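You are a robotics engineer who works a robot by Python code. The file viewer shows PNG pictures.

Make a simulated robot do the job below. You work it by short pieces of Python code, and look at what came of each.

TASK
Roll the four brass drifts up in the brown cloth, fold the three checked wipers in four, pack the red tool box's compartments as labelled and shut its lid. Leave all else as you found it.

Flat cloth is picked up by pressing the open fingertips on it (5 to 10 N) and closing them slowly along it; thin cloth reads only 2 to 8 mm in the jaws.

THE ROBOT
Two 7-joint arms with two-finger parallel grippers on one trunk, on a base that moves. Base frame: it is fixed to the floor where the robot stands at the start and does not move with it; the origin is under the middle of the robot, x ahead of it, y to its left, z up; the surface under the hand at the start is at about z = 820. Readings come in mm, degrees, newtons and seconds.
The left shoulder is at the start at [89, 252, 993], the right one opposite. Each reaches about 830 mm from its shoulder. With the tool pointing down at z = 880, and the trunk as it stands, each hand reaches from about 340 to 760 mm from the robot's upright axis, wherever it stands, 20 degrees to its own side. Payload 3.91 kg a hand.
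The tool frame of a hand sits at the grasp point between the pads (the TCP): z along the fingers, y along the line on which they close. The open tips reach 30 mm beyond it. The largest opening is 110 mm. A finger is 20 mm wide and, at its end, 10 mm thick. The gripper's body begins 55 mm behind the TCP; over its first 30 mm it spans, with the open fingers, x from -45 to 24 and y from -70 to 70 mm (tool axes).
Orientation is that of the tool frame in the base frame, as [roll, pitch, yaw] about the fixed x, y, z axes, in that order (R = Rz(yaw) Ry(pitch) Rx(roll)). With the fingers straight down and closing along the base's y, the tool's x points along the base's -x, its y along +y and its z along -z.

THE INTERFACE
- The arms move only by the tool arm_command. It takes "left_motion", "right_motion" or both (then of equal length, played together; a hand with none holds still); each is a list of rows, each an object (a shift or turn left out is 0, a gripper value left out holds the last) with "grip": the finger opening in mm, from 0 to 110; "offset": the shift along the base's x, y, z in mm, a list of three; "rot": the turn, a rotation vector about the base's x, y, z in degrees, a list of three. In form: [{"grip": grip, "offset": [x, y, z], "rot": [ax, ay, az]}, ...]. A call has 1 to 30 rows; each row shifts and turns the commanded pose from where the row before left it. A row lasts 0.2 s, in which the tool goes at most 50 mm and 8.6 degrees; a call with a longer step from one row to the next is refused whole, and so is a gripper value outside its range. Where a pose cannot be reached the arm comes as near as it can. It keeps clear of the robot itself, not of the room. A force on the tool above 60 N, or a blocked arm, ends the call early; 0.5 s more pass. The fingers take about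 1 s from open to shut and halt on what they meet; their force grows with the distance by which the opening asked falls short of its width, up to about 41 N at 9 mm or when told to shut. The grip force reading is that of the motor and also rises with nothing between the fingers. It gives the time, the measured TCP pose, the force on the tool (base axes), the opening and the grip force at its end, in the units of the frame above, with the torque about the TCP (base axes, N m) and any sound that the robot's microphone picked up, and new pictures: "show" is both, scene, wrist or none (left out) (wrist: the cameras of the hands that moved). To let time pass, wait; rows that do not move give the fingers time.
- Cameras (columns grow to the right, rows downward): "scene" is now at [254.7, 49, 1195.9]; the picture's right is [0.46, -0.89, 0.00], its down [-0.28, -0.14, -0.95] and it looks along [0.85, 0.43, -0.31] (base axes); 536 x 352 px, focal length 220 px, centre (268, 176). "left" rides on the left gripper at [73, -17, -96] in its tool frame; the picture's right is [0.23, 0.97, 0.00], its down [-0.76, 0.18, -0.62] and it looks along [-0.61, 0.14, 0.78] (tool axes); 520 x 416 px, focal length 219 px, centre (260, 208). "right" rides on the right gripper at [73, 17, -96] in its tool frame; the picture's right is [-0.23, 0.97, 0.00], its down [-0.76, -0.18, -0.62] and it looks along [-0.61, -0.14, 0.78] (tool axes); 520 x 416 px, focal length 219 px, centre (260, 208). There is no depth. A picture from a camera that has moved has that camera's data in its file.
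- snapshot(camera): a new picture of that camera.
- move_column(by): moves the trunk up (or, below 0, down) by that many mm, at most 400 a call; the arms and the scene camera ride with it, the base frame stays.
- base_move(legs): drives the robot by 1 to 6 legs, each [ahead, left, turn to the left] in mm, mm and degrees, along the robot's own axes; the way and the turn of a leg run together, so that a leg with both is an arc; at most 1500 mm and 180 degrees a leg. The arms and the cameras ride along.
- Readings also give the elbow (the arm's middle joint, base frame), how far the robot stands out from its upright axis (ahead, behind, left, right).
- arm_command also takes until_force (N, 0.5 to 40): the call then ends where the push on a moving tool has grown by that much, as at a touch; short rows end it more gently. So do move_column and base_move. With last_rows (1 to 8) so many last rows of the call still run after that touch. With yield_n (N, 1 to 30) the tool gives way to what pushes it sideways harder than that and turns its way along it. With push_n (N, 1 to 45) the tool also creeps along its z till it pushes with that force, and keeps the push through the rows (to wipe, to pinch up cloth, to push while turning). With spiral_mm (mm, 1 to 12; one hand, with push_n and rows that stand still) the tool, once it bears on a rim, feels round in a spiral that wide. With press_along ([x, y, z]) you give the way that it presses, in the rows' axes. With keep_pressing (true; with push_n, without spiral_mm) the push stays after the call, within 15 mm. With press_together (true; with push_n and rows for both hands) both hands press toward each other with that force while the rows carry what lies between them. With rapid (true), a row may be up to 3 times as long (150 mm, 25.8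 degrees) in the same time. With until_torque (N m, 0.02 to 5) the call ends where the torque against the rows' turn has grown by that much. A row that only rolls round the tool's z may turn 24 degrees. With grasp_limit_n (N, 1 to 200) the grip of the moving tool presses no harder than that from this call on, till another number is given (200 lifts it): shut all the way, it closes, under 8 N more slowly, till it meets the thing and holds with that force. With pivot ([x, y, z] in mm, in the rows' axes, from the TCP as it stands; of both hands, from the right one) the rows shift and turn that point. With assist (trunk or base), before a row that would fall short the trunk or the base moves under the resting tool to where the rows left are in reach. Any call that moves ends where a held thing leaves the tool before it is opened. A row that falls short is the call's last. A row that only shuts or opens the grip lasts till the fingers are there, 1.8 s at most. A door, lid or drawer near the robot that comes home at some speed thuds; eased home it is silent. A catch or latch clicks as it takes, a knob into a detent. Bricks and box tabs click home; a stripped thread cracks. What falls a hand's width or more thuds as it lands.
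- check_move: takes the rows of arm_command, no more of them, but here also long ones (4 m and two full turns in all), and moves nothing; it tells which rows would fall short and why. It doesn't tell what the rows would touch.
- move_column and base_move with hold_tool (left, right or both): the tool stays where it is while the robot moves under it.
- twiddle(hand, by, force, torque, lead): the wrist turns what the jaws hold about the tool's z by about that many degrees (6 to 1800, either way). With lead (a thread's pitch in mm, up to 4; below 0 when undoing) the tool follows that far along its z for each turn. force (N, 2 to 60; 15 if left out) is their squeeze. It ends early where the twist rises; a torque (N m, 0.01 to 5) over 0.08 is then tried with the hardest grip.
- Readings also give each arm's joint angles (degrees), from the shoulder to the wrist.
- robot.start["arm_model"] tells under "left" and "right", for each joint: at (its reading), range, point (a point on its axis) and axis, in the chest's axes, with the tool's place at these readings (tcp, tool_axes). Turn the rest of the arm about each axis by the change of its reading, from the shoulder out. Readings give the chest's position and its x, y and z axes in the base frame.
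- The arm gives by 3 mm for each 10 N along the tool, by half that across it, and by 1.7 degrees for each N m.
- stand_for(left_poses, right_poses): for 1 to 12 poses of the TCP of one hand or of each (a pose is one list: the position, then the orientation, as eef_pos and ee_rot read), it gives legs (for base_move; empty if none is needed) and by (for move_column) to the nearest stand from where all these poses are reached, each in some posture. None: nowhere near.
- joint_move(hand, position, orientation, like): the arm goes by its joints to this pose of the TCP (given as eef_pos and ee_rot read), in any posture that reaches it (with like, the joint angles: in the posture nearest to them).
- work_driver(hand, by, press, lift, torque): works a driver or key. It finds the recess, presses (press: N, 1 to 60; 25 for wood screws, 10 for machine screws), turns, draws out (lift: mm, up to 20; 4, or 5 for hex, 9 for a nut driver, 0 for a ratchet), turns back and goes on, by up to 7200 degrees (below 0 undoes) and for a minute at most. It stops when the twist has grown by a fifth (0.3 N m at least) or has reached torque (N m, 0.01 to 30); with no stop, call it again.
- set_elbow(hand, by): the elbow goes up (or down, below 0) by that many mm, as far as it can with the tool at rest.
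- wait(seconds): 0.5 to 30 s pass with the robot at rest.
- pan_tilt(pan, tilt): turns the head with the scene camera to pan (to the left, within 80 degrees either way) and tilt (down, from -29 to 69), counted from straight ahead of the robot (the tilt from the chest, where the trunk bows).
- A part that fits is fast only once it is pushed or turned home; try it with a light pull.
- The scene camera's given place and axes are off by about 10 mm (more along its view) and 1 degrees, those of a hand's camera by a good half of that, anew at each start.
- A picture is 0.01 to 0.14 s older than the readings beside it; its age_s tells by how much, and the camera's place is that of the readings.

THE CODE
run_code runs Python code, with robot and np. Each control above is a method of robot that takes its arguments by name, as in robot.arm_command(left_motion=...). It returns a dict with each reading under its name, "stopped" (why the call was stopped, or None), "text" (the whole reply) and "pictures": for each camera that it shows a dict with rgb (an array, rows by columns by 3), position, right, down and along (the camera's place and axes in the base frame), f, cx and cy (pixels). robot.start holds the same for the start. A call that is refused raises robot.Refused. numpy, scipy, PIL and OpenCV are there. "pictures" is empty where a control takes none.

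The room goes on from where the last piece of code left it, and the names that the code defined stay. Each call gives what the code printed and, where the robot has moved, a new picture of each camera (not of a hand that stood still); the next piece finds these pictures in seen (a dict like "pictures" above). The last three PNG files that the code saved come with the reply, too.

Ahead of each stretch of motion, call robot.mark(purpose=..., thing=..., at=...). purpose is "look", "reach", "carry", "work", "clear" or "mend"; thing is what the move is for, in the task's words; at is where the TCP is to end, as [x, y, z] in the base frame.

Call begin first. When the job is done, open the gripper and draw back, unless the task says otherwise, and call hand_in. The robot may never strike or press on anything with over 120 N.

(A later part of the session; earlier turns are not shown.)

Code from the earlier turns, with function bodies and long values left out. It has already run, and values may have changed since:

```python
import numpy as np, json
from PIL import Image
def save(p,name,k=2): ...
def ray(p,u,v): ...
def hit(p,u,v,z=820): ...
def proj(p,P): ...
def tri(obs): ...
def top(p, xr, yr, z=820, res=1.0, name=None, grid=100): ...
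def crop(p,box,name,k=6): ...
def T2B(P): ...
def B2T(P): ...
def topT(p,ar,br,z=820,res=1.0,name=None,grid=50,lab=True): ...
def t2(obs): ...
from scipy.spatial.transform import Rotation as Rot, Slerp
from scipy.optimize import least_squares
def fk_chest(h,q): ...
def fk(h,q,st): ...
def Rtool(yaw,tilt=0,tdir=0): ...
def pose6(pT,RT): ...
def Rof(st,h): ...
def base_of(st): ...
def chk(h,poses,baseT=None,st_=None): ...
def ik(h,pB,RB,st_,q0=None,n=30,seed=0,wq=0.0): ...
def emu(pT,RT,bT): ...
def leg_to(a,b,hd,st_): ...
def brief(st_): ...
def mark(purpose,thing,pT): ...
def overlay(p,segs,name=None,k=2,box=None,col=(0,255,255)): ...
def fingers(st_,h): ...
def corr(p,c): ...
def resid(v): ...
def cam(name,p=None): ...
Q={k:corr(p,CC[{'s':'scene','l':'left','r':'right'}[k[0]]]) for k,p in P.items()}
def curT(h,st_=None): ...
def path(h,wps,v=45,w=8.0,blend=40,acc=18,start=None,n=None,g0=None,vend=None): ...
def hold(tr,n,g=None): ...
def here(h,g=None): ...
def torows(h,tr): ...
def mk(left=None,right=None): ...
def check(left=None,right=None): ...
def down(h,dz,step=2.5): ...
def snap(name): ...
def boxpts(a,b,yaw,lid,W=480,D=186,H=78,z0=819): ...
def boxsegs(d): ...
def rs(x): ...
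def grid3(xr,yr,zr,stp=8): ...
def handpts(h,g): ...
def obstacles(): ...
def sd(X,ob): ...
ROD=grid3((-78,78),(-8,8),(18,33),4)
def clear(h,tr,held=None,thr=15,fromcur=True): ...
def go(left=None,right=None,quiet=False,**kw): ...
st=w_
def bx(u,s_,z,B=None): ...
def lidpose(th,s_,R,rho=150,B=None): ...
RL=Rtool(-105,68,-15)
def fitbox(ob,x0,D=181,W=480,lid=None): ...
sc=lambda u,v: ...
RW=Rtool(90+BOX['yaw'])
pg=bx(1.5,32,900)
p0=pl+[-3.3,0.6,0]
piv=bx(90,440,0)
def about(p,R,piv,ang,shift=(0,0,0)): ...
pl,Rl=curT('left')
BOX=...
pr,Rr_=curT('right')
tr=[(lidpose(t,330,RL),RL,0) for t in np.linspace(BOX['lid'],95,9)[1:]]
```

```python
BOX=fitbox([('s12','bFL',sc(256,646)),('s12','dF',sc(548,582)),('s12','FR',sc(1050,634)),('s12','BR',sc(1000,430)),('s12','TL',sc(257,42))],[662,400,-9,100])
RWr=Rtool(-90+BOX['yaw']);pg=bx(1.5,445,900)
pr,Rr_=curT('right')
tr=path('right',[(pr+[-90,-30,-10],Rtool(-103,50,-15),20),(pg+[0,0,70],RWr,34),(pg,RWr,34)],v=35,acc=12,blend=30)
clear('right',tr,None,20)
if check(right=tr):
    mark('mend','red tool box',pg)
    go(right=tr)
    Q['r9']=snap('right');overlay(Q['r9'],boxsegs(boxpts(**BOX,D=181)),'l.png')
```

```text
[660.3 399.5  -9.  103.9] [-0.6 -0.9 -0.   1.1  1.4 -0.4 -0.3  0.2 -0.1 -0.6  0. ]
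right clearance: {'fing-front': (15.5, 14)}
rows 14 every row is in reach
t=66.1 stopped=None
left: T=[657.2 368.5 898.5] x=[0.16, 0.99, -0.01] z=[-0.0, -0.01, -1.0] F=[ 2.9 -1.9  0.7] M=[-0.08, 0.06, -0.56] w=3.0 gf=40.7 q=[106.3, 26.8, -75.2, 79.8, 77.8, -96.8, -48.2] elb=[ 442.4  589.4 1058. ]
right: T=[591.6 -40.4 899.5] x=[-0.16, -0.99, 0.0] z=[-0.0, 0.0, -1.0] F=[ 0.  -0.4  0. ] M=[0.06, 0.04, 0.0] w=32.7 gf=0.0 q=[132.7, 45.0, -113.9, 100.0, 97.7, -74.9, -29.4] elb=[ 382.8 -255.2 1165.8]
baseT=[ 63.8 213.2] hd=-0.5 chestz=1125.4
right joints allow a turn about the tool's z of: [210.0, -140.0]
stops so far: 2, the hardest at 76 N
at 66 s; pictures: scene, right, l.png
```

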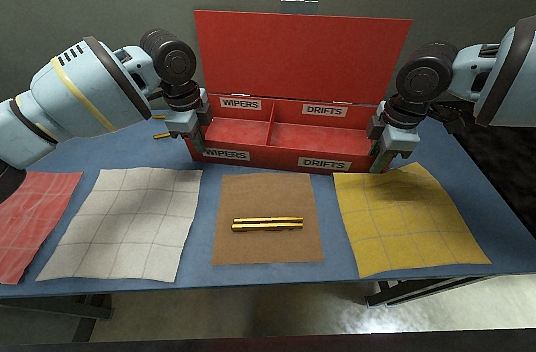

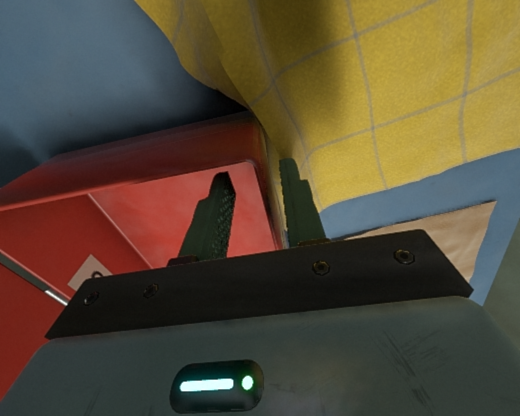

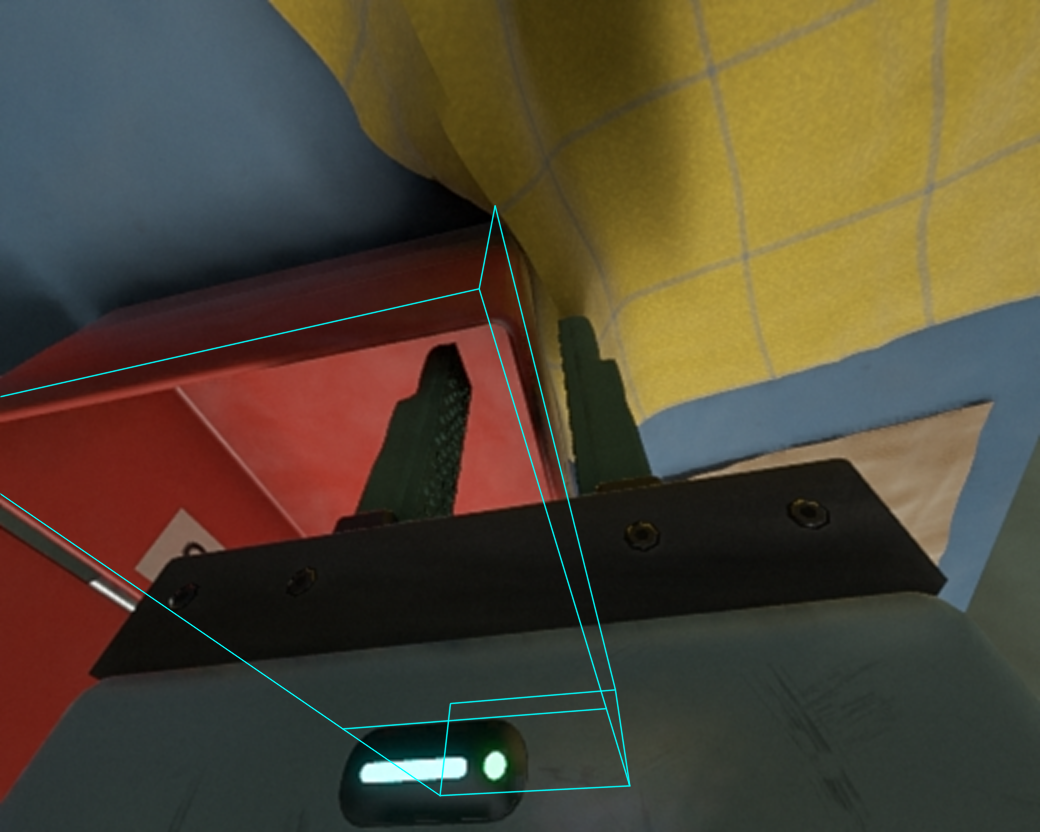

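```python
pr,Rr_=curT('right');p0=pr+[-2,0.3,0]
mark('mend','red tool box',[657,-170,900])
go(right=[(p0,Rr_,20),(p0,Rr_,8),(p0,Rr_,0),(p0,Rr_,0)])
pl,Rl=curT('left');pr,Rr_=curT('right')
o0=np.array([BOX['a'],BOX['b'],0]);o1=np.array([656,275.,0])
N=22;t=np.linspace(0,1,N+1)[1:];sm=lambda x:(lambda y:y*y*(3-2*y))(np.clip(x,0,1))
fa=sm(t/0.55);fb=0.25*sm(t/0.5)+0.75*sm((t-0.35)/0.65)
tl=[about(pl,Rl,o0,-BOX['yaw']*a_,(o1-o0)*b_)+(0,) for a_,b_ in zip(fa,fb)]
trr=[about(pr,Rr_,o0,-BOX['yaw']*a_,(o1-o0)*b_)+(0,) for a_,b_ in zip(fa,fb)]
print([np.round(x[0][:2]) for x in trr[::3]],tl[-1][0],trr[-1][0])
if check(left=tl,right=trr):
    go(left=tl,right=trr,until_force=35)
    Q['s13']=snap('scene');crop(Q['s13'],(130,0,480,290),'c.png',3)
```

```text
t=67.2 stopped=None
left: T=[656.3 368.4 898.6] x=[0.15, 0.99, -0.01] z=[-0.0, -0.0, -1.0] F=[ 1.8 -2.4  0.1] M=[-0.02, 0.06, -0.29] w=3.0 gf=40.6 q=[106.3, 26.8, -75.2, 79.8, 77.8, -96.8, -47.7] elb=[ 442.6  589.2 1057. ]
right: T=[588.2 -40.2 899.9] x=[-0.16, -0.99, 0.0] z=[-0.0, -0.0, -1.0] F=[-4.7  0.  -0.2] M=[0.06, -0.04, -0.13] w=3.0 gf=41.4 q=[132.8, 45.3, -113.9, 100.7, 97.6, -75.0, -28.8] elb=[ 382.4 -256.1 1166. ]
baseT=[ 63.8 213.2] hd=-0.5 chestz=1125.5
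right joints allow a turn about the tool's z of: [210.0, -140.0]
stops so far: 2, the hardest at 76 N
[array([589., -41.]), array([606., -52.]), array([630., -67.]), array([651., -83.]), array([ 656., -106.]), array([ 655., -135.]), array([ 654., -160.]), array([ 654., -171.])] [656.9 243.7 898.6] [ 653.6 -170.6  899.9]
rows 22 every row is in reach
t=74.5 stopped=None
left: T=[656.9 245.8 897.4] x=[-0.01, 1.0, 0.0] z=[-0.0, 0.0, -1.0] F=[-1.8  2.5  0.1] M=[0.11, 0.12, -0.23] w=3.0 gf=40.5 q=[107.8, 8.7, -77.1, 67.4, 75.7, -96.3, -32.3] elb=[ 465.8  485.6 1062.1]
right: T=[ 655.7 -167.9  899.3] x=[0.0, -1.0, -0.0] z=[-0.0, 0.0, -1.0] F=[ 2.2  3.1 -0.1] M=[0.32, 0.03, 0.19] w=3.0 gf=40.5 q=[128.7, 49.0, -111.8, 77.1, 100.1, -77.9, -64.8] elb=[ 370.3 -272.1 1149. ]
baseT=[ 63.8 213.2] hd=-0.5 chestz=1126.4
left joints allow a turn about the tool's z of: [140.0, -210.0]
right joints allow a turn about the tool's z of: [240.0, -100.0]
stops so far: 2, the hardest at 76 N
at 75 s; pictures: scene, right, left, c.png
```

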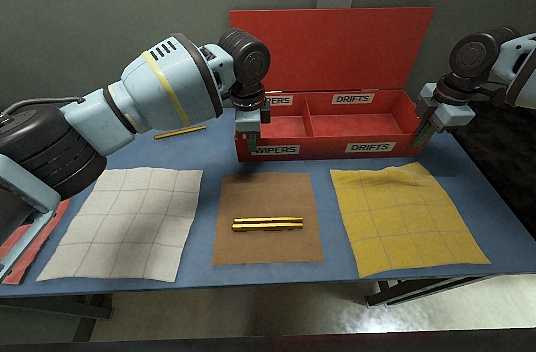

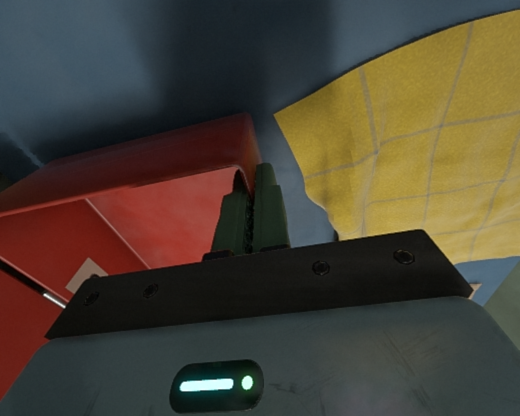

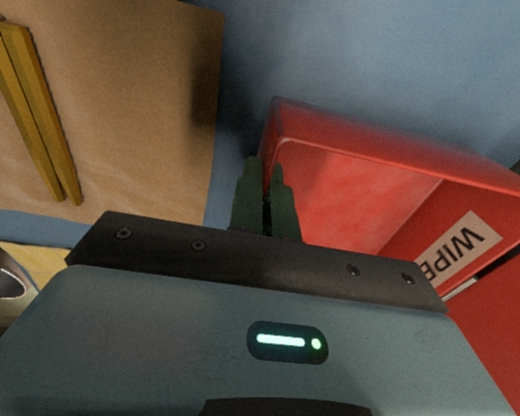

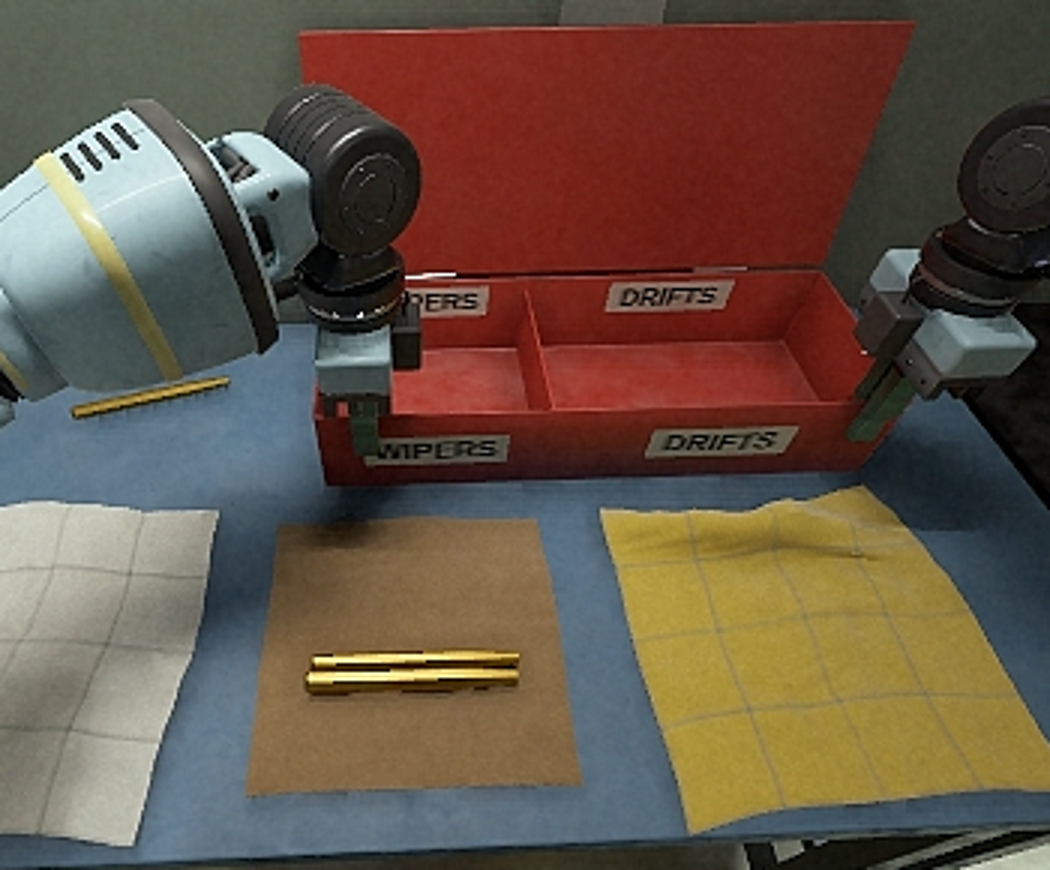

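```python
sc3=lambda u,v:(130+u/3,v/3)
BOX=fitbox([('s13','bFL',sc3(326,485)),('s13','FL',sc3(313,418)),('s13','bFR',sc3(860,468)),('s13','BR',sc3(820,270)),('s13','TL',sc3(301,32)),('s13','TR',sc3(914,21))],[656,277,0,103])
print(B2T(hit(Q['s13'],*sc3(72,412),825)),B2T(hit(Q['s13'],*sc3(229,380),825)))
pl,Rl=curT('left');pr,Rr_=curT('right')
tl=[(pl,Rl,14),(pl,Rl,26)]+path('left',[(pl+[0,0,70],None,30),([690,400,965],Rtool(100),30),([731,460,925],Rtool(106),30)],start=(pl,Rl),g0=26,v=35,acc=12,blend=25)
trr=[(pr,Rr_,14),(pr,Rr_,26)]+path('right',[(pr+[0,0,70],None,30),([470,-60,965],Rtool(-90),40)],start=(pr,Rr_),g0=26,v=35,acc=12,blend=25)
clear('left',tl[2:],None,20,fromcur=False);clear('right',trr[2:],None,20,fromcur=False)
clear('left',[tl[-1],(tl[-1][0]+[40,0,0],tl[-1][1],30)],None,45,fromcur=False)
if check(left=tl,right=trr):
    mark('reach','third brass drift',[768,460,925])
    go(left=tl,right=trr)
```

```text
[653.8 280.1   0.5 104.2] [-0.3 -0.4  0.4  0.5  0.2 -0.3  0.4  1.  -0.6 -0.9 -0.  -0.7  0. ]
[746.4 525.1 825. ] [787.3 381.6 825. ]
left clearance: {'fing-front': (10.9, 1)}
right clearance: {'fing-front': (8.6, 1), 'fing-rw': (19.0, 1)}
left clearance: {'body-wall': (37.3, 1)}
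rows 14 every row is in reach
t=78.2 stopped=None
left: T=[731.1 459.8 926.1] x=[-0.27, 0.96, -0.0] z=[-0.0, -0.0, -1.0] F=[-0.4  0.5 -0.2] M=[-0.05, -0.07, 0.0] w=29.0 gf=0.1 q=[110.5, 25.0, -72.5, 55.1, 76.2, -97.3, -45.7] elb=[ 448.3  579.8 1084. ]
right: T=[469.  -62.  965.8] x=[-0.01, -1.0, 0.01] z=[-0.0, -0.01, -1.0] F=[ 0.1 -0.1 -0.2] M=[0.03, 0.02, 0.0] w=38.9 gf=0.1 q=[144.0, 61.7, -112.2, 127.4, 99.7, -83.7, -27.1] elb=[ 302.7 -318.1 1186. ]
baseT=[ 63.8 213.2] hd=-0.5 chestz=1127.5
left joints allow a turn about the tool's z of: [120.0, -220.0]
right joints allow a turn about the tool's z of: [200.0, -140.0]
stops so far: 2, the hardest at 76 N
at 78 s; pictures: scene, right, left
```

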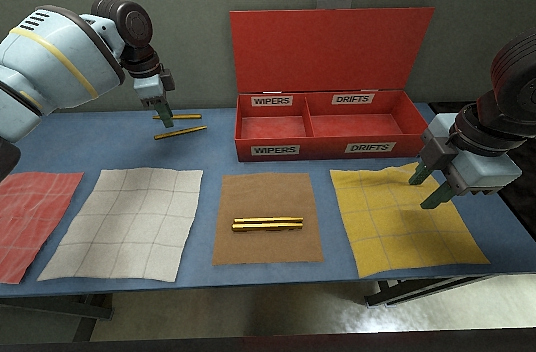

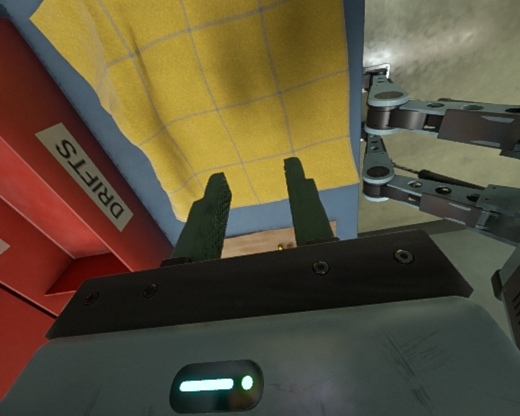

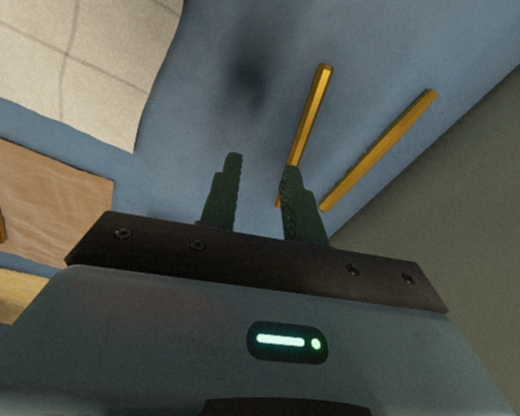

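```python
Q['r10']=snap('right');Q['l9']=snap('left')
a=np.array(Image.fromarray(Q['r10']['rgb']).crop((340,40,520,260)).resize((720,880),Image.BICUBIC));b=np.array(Image.fromarray(Q['r5']['rgb']).crop((370,0,520,220)).resize((600,880),Image.BICUBIC))
Image.fromarray(np.hstack([a,b])).save('c.png')
X,e=tri([(Q['r10'],380,172),(Q['r5'],427,88)]);print(B2T(X),e)
topT(Q['l9'],(700,900),(350,600),z=823,res=0.3,grid=20,name='t1.png')
```

```text
[155.3 299.1 426.7] [array([-0.9, -0.1]), array([ 1.5, -0.5])]
at 78 s; pictures: c.png, t1.png
```

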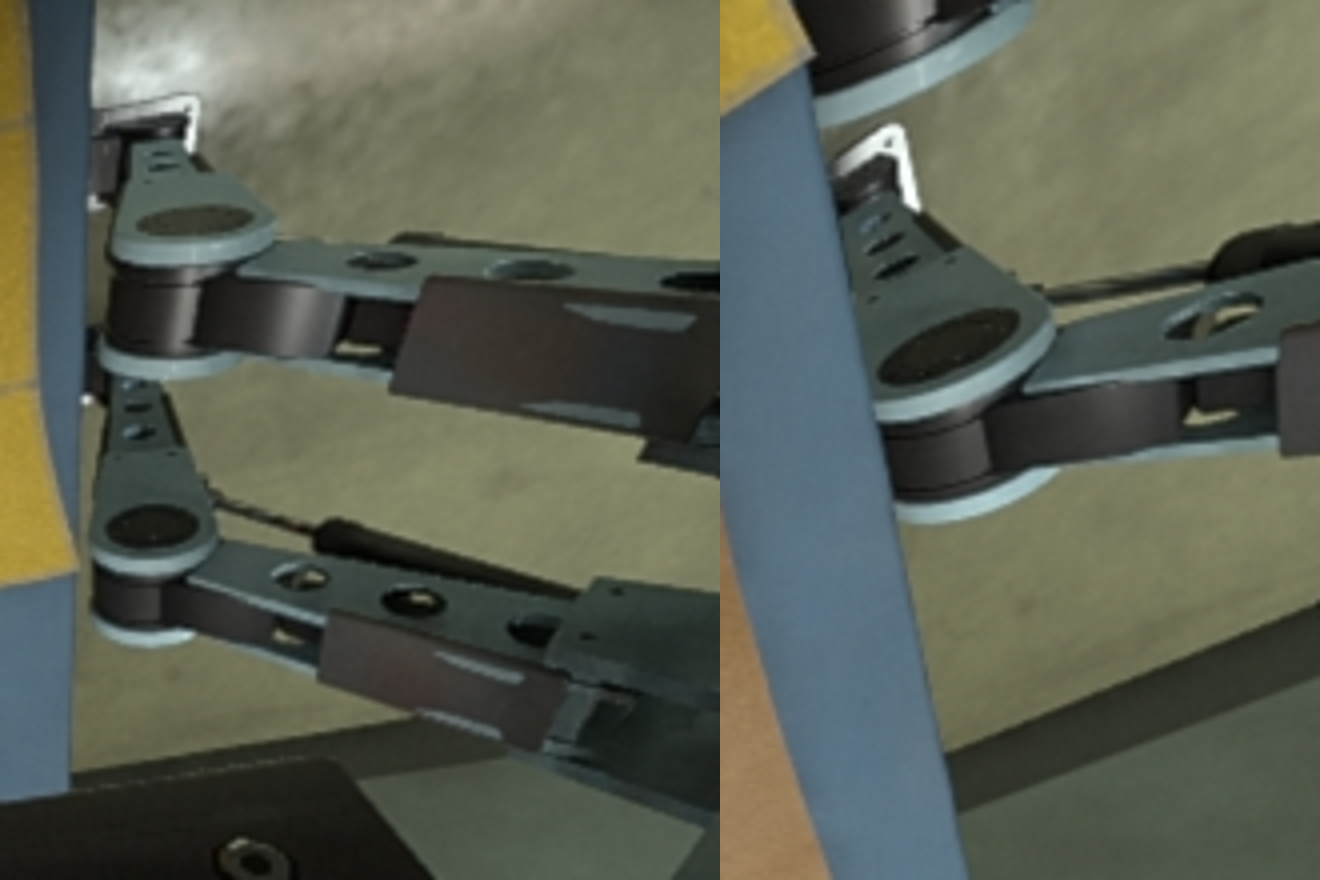

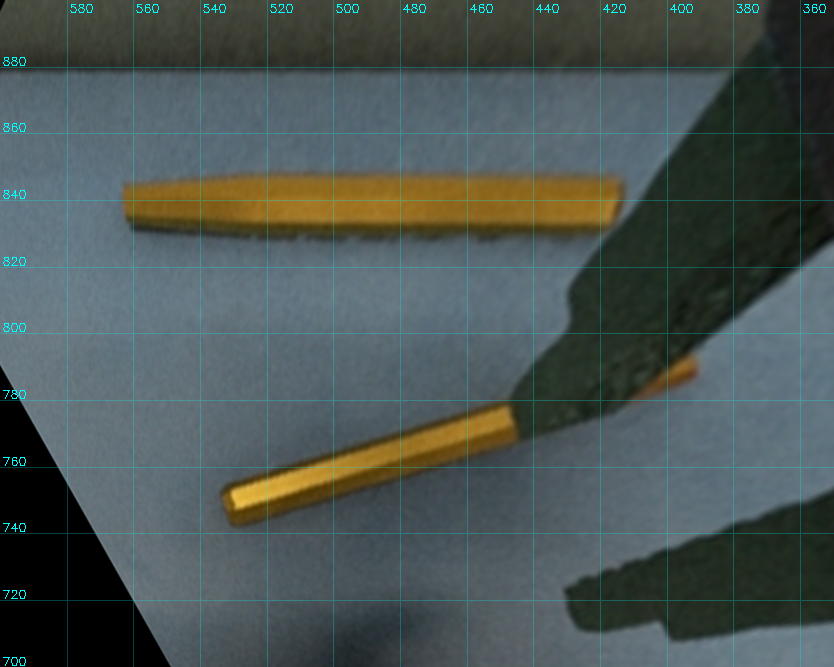

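```python
def drive(leg,**kw):
    global st
    st=robot.base_move(legs=leg if isinstance(leg[0],list) else [leg],**kw);brief(st)
    if st['stopped'] or 'short' in st['text']: raise RuntimeError('base stop')
mark('reach','third brass drift',[769,461.5,850])
drive([40,0,0.4])
RD=Rtool(106.6)
tr=path('left',[([769,461.5,890],RD,30),([769,461.5,850.5],RD,30)],v=18,acc=8)
clear('left',tr,None,20)
if check(left=tr):
    go(left=tr)
```

```text
t=79.5 stopped=None
left: T=[770.2 464.3 925.1] x=[-0.29, 0.96, -0.0] z=[0.0, -0.0, -1.0] F=[0.4 0.4 0.4] M=[-0.07, 0.02, -0.01] w=29.0 gf=0.1 q=[110.5, 25.2, -72.5, 55.4, 76.1, -97.2, -45.1] elb=[ 485.9  582.7 1084. ]
right: T=[511.5 -59.5 965.2] x=[0.0, -1.0, 0.01] z=[-0.0, -0.01, -1.0] F=[-0.1  0.   0.2] M=[0.02, -0.01, 0.0] w=38.9 gf=0.1 q=[143.9, 61.7, -112.2, 127.4, 99.7, -83.7, -27.1] elb=[ 345.  -317.  1185.9]
baseT=[107.7 211.4] hd=0.2 chestz=1127.4
stops so far: 2, the hardest at 76 N
left clearance: {'fing-table': (2.5, 7)}
rows 7 every row is in reach
t=81.1 stopped=None
left: T=[767.9 461.4 851.1] x=[-0.29, 0.96, -0.0] z=[0.0, -0.0, -1.0] F=[-0.1  0.   0.3] M=[0.0, -0.01, 0.0] w=29.0 gf=0.0 q=[103.7, 24.1, -73.1, 53.6, 72.9, -90.5, -46.0] elb=[ 481.4  576.9 1047. ]
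right: T=[510.4 -59.6 965.9] x=[0.0, -1.0, 0.01] z=[-0.0, -0.01, -1.0] F=[-0.1 -0.1 -0.2] M=[0.03, 0.0, 0.01] w=38.9 gf=0.1 q=[143.9, 61.7, -112.2, 127.4, 99.7, -83.7, -27.1] elb=[ 345.  -317.  1185.9]
baseT=[107.8 211.3] hd=0.2 chestz=1127.7
left joints allow a turn about the tool's z of: [120.0, -220.0]
stops so far: 2, the hardest at 76 N
at 81 s; pictures: scene, right, left
```

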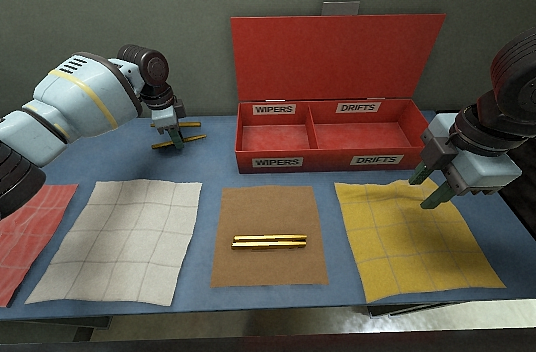

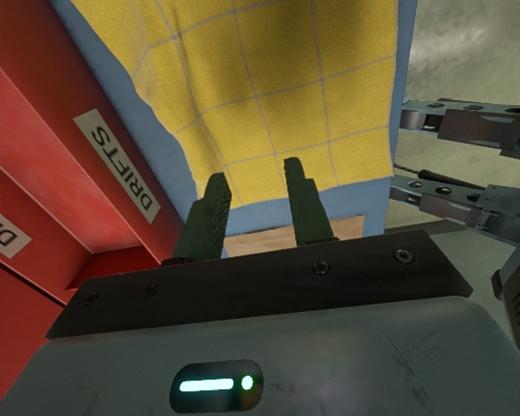

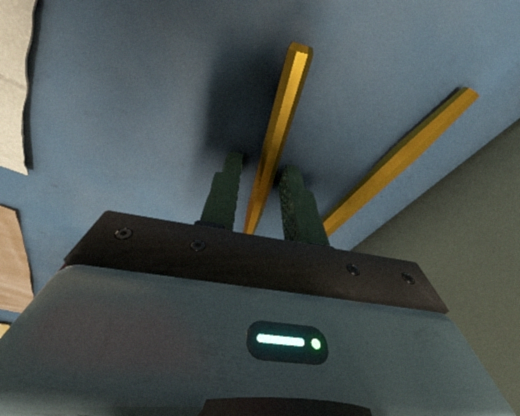

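```python
pl,Rl=curT('left');p0=np.array([769,461.5,849.5])
tr=[(p0,RD,g) for g in (22,14,6,0,0)]
tr+=path('left',[(p0+[-8,0,55],None,0),([560,390,905],Rtool(96),0),([497,222,900],Rtool(90),0),([496,209,872],None,0)],start=(p0,RD),g0=0,v=45,acc=14)
clear('left',tr[5:],ROD,40,fromcur=False)
if check(left=tr):
    mark('carry','third brass drift',[496,209,872])
    go(left=tr)
    Q['l10']=snap('left')
    topT(Q['l10'],(420,540),(100,320),z=830,res=0.25,grid=10,name='t1.png')
```

```text
left clearance: {'fing-table': (22.2, 1), 'held-table': (19.2, 1)}
rows 19 every row is in reach
t=85.5 stopped=None
left: T=[497.  208.1 871.7] x=[0.0, 1.0, 0.0] z=[-0.0, 0.0, -1.0] F=[ 0.1 -0.  -0.9] M=[-0.02, 0.02, 0.0] w=12.2 gf=39.0 q=[101.4, 13.2, -82.8, 109.9, 75.5, -98.5, 4.3] elb=[ 491.3  514.3 1024. ]
right: T=[510.5 -59.7 965.9] x=[0.0, -1.0, 0.01] z=[-0.0, -0.01, -1.0] F=[ 0.1 -0.3  0.2] M=[0.03, 0.03, 0.0] w=38.9 gf=0.1 q=[144.0, 61.7, -112.2, 127.4, 99.7, -83.8, -27.1] elb=[ 345.  -317.  1185.9]
baseT=[107.8 211.3] hd=0.2 chestz=1127.2
left joints allow a turn about the tool's z of: [180.0, -170.0]
stops so far: 2, the hardest at 76 N
at 85 s; pictures: scene, left, t1.png
```

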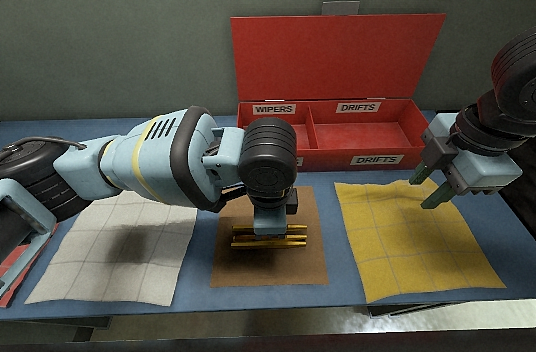

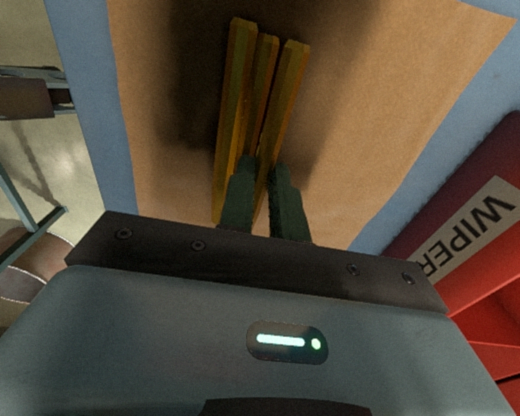

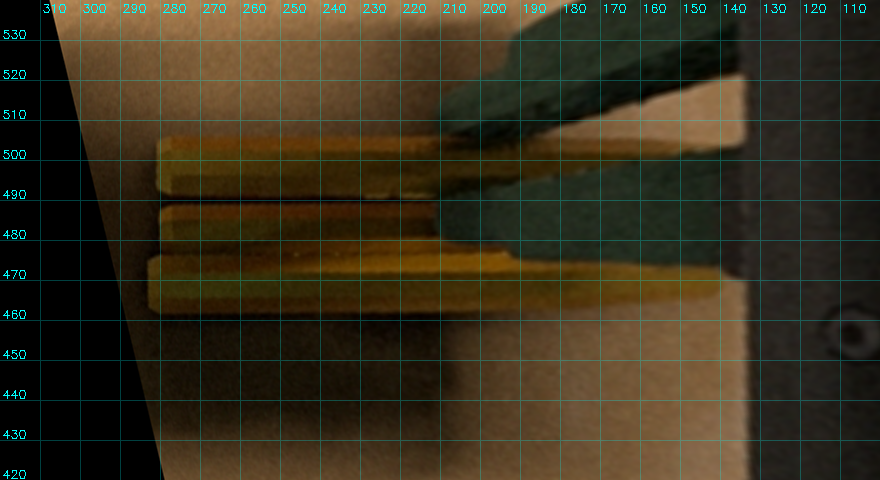

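```python
def boxwire(p,R,xr,yr,zr):
    c=lambda i,j,k:T2B(p+R@np.array([xr[i],yr[j],zr[k]]))
    return [[c(0,0,k),c(1,0,k),c(1,1,k),c(0,1,k),c(0,0,k)] for k in (0,1)]+[[c(i,j,0),c(i,j,1)] for i in (0,1) for j in (0,1)]
Q['s14']=snap('scene')
pl,Rl=curT('left');pr,Rr_=curT('right')
overlay(Q['s14'],boxwire(pr,Rr_,(-24,24),(-50,50),(-110,-55))+boxwire(pl,Rl,(-24,24),(-50,50),(-110,-55)),'c.png',4,(220,60,536,270))
R_=Rtool(90);p0=np.array([496.3,209.3,861.7])
tr=[(p0+[0.3,-0.6,6],R_,0),(p0+[0,0,2],R_,0),(p0,R_,0),(p0,R_,12),(p0,R_,16),(p0,R_,20)]
R3=Rtool(90,18,0);C3=np.array([838,488.5,824.]);ph=C3-R3[:,2]*(30+45)
tr+=path('left',[(p0+[0,0,45],None,26),([580,400,915],Rtool(90,8,0),26),([770,488.5,915],R3,26),(ph,R3,26)],start=(p0,R_),g0=20,v=45,acc=14)
clear('left',tr[6:],None,40,fromcur=False)
if check(left=tr):
    mark('reach','fourth brass drift',ph)
    go(left=tr)
    Q['l11']=snap('left');Q['s15']=snap('scene')
    topT(Q['l11'],(780,900),(390,600),z=824,res=0.25,grid=10,name='t1.png');crop(Q['s15'],(200,170,340,300),'d.png',6)
```

```text
left clearance: {'fing-table': (33.8, 1), 'body-wall': (23.6, 14)}
rows 21 every row is in reach
t=90.1 stopped=None
left: T=[814.2 488.8 895.1] x=[0.0, 1.0, 0.0] z=[0.31, 0.0, -0.95] F=[-0.2  0.3  0.8] M=[-0.04, -0.02, 0.0] w=24.1 gf=0.0 q=[108.0, 30.3, -77.1, 60.4, 69.6, -76.6, -60.5] elb=[ 472.6  610.1 1071.1]
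right: T=[510.4 -59.5 965.9] x=[0.0, -1.0, 0.01] z=[-0.0, -0.01, -1.0] F=[ 0.2 -0.4  0. ] M=[0.05, 0.04, -0.01] w=38.9 gf=0.0 q=[143.9, 61.7, -112.3, 127.4, 99.6, -83.7, -27.1] elb=[ 344.8 -317.  1187.2]
baseT=[107.8 211.3] hd=0.2 chestz=1128.0
left joints allow a turn about the tool's z of: [110.0, -240.0]
stops so far: 2, the hardest at 76 N
at 90 s; pictures: scene, left, c.png, t1.png, d.png
```

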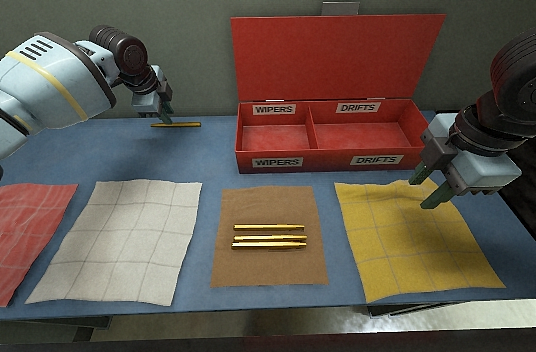

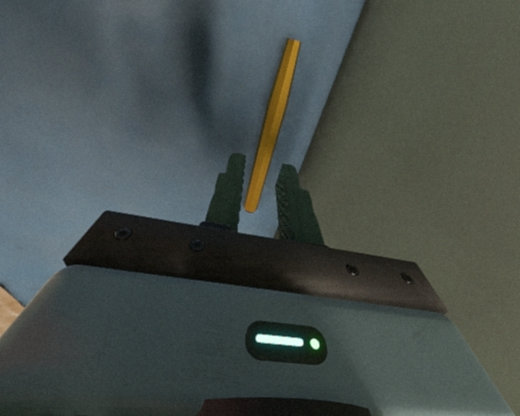

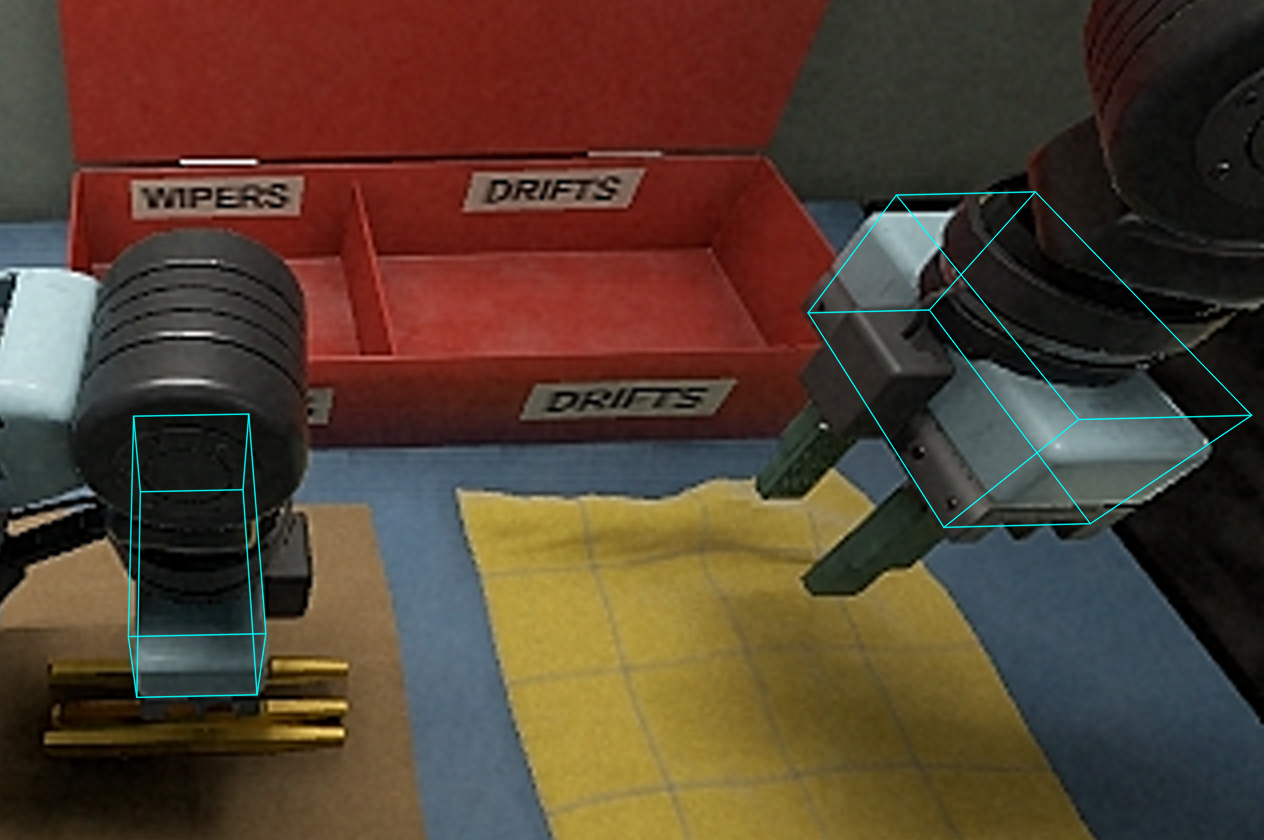

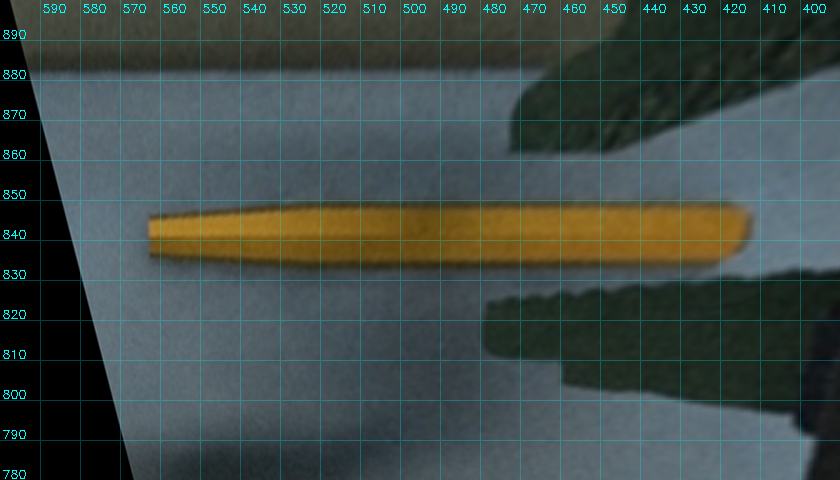

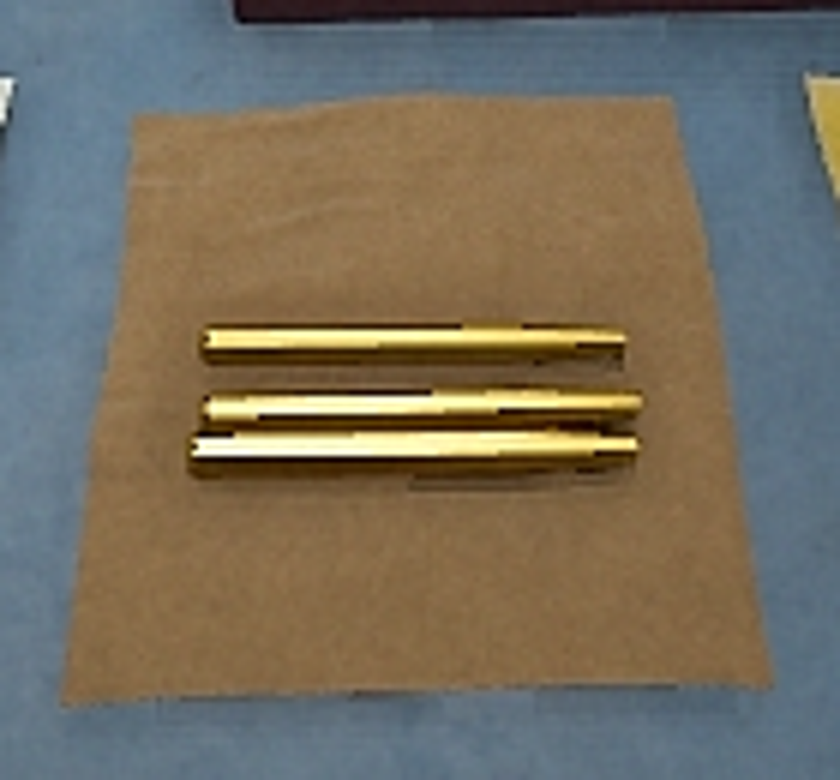

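```python
sd6=lambda u,v:(200+u/6,170+v/6)
for u,v in [(203,343),(626,340),(205,408),(642,404),(190,455),(640,447)]: print(B2T(hit(Q['s15'],*sd6(u,v),826)))
C3=np.array([840.5,488.5,824.]);pe=C3-R3[:,2]*(30+5)
tl=path('left',[(pe,R3,25)],v=12,acc=6)
RR=Rtool(-90)
trr=path('right',[([505,150,930],RR,18),([504,209,872],RR,18)],v=42,acc=14)
clear('left',tl,None,20);clear('right',trr,None,30)
if check(left=tl,right=trr):
    mark('reach','brass drifts',pe)
    go(left=tl,right=trr,quiet=True)
    pl,Rl=curT('left')
    go(left=[(pl+R3[:,2]*2*i,R3,25) for i in range(1,7)],until_force=3)
    Q['r11']=snap('right')
    topT(Q['r11'],(430,550),(100,320),z=828,res=0.25,grid=10,name='t1.png')
```

```text
[504.4 281.7 826. ]
[501.9 132.2 826. ]
[480.7 279.4 826. ]
[478.5 129.6 826. ]
[464.6 283.3 826. ]
[463.6 132.2 826. ]
left clearance: {'fing-table': (3.8, 6), 'body-wall': (8.7, 6)}
right clearance: {'fing-table': (24.0, 10)}
rows 10 every row is in reach
t=93.9 stopped=stopped in row 4 (left hand): the force on the tool changed by as much as was asked; the commanded pose now lies on the row's line, as far along as the tool got
left: T=[831.3 488.5 852.9] x=[0.0, 1.0, -0.0] z=[0.31, -0.0, -0.95] F=[-0.1  0.5  0.6] M=[-0.06, -0.01, -0.01] w=24.1 gf=0.1 q=[105.2, 25.6, -77.0, 50.2, 69.0, -71.5, -65.2] elb=[ 480.2  584.9 1052. ]
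right: T=[504.2 209.  872.1] x=[-0.0, -1.0, 0.0] z=[0.0, -0.0, -1.0] F=[ 0.1 -0.4  0.2] M=[0.04, 0.04, 0.0] w=16.8 gf=0.2 q=[128.5, 12.5, -110.0, 110.5, 93.2, -70.1, 5.9] elb=[ 503.3  -81.4 1165. ]
baseT=[107.8 211.3] hd=0.2 chestz=1127.2
left joints allow a turn about the tool's z of: [110.0, -270.0]
stops so far: 2, the hardest at 76 N
stopped in row 4 (left hand): the force on the tool changed by as much as was asked; the commanded pose now lies on the row's line, as far along as the tool got
at 94 s; pictures: scene, right, left, t1.png
```

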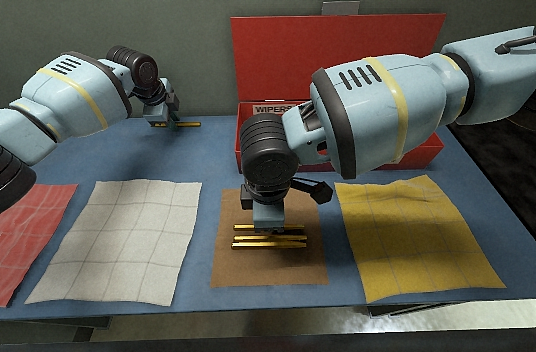

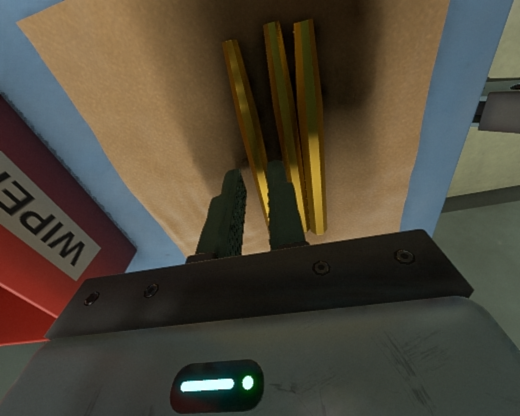

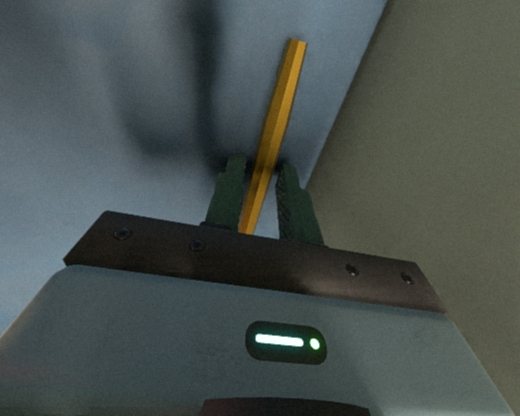

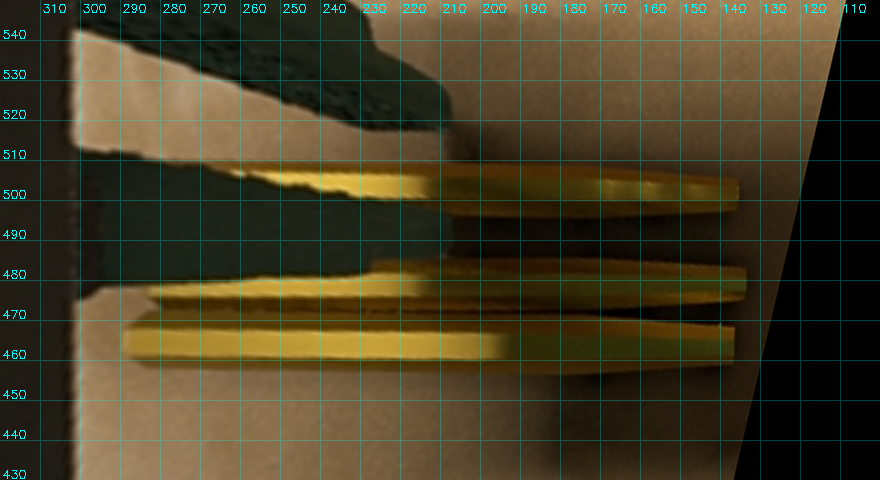

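```python
pl,Rl=curT('left')
mark('mend','third brass drift',[503,209,852.5])
go(left=[(pl,R3,20),(pl+R3[:,2]*0.8,R3,10),(pl+R3[:,2]*0.8,R3,0),(pl+R3[:,2]*0.8,R3,0)],right=[(np.array([503.2,210,z]),RR,18) for z in (869,866,863,862)],quiet=True)
go(right=[(np.array([503.2,210,z]),RR,18) for z in (860,858,856,854,852.5)],until_force=3)
```

```text
t=96.5 stopped=None
left: T=[831.2 488.5 853.1] x=[-0.0, 1.0, 0.0] z=[0.31, 0.0, -0.95] F=[0.1 0.6 3.6] M=[-0.06, 0.0, 0.0] w=14.9 gf=36.4 q=[105.2, 25.6, -77.1, 50.4, 68.6, -71.5, -64.9] elb=[ 480.2  584.9 1052. ]
right: T=[503.5 210.4 852.6] x=[0.0, -1.0, 0.0] z=[-0.01, -0.0, -1.0] F=[0.3 0.1 0.3] M=[0.04, 0.01, -0.01] w=16.8 gf=0.0 q=[126.3, 11.9, -111.2, 109.4, 91.3, -69.0, 6.0] elb=[ 505.6  -78.  1152. ]
baseT=[107.8 211.3] hd=0.2 chestz=1127.3
right joints allow a turn about the tool's z of: [170.0, -170.0]
stops so far: 2, the hardest at 76 N
at 97 s; pictures: scene, right, left
```

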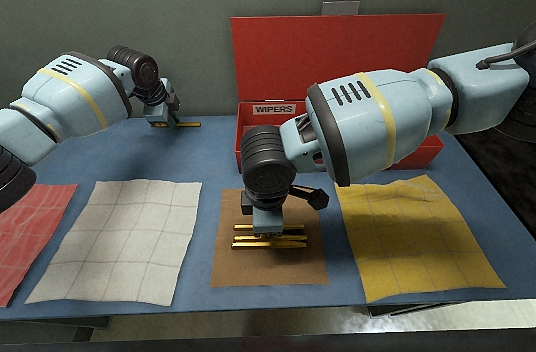

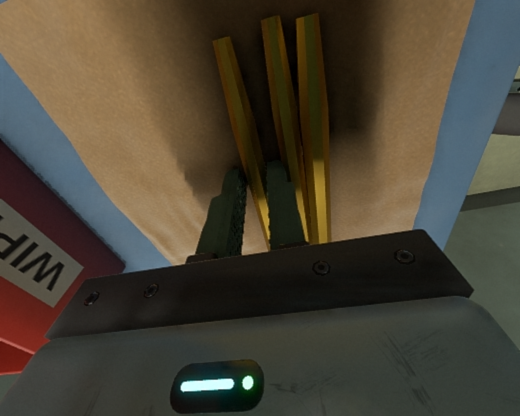

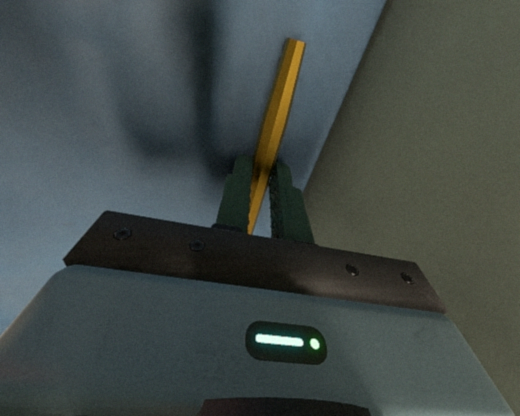

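```python
pl,Rl=curT('left')
p0=np.array([502.4,210.2,852.6])
trr=[(p0,RR,12),(p0,RR,0),(p0,RR,0)]+path('right',[(p0+[0,0,20],None,0),([478.3,209.5,872],None,0),([478.3,209.5,867],None,0)],start=(p0,RR),g0=0,v=10,acc=5,blend=6)
tl=path('left',[(pl-R3[:,2]*55,None,0),([600,470,915],None,0)],v=35,acc=12)
clear('left',tl,ROD+[0,0,5],30)
if check(left=tl,right=trr):
    mark('mend','third brass drift',[478.3,209.5,863])
    go(left=tl,right=trr)
    Q['r12']=snap('right')
    a=topT(Q['r12'],(440,510),(110,310),z=831,res=0.2,grid=10);b=topT(Q['r12'],(440,510),(110,310),z=844,res=0.2,grid=10)
    Image.fromarray(np.vstack([a,b])).save('t1.png')
```

```text
left clearance: {'fing-table': (9.0, 1), 'body-wall': (9.5, 1), 'held-table': (3.7, 1)}
rows 11 every row is in reach
t=99.3 stopped=None
left: T=[600.9 470.4 913.5] x=[-0.0, 1.0, 0.0] z=[0.31, 0.0, -0.95] F=[-0.   0.2 -2. ] M=[-0.02, 0.02, -0.01] w=14.5 gf=35.3 q=[103.3, 56.6, -76.2, 120.8, 67.6, -86.9, -27.4] elb=[ 375.8  728.5 1070.1]
right: T=[478.6 209.1 866.1] x=[-0.0, -1.0, -0.0] z=[-0.0, 0.0, -1.0] F=[-0.  -0.4 -1.7] M=[0.06, 0.01, 0.0] w=12.2 gf=41.0 q=[128.7, 12.1, -110.8, 115.0, 91.6, -68.8, 10.9] elb=[ 503.1  -79.3 1166.1]
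baseT=[107.8 211.3] hd=0.2 chestz=1126.9
left joints allow a turn about the tool's z of: [150.0, -210.0]
right joints allow a turn about the tool's z of: [160.0, -180.0]
stops so far: 2, the hardest at 76 N
at 99 s; pictures: scene, right, left, t1.png
```

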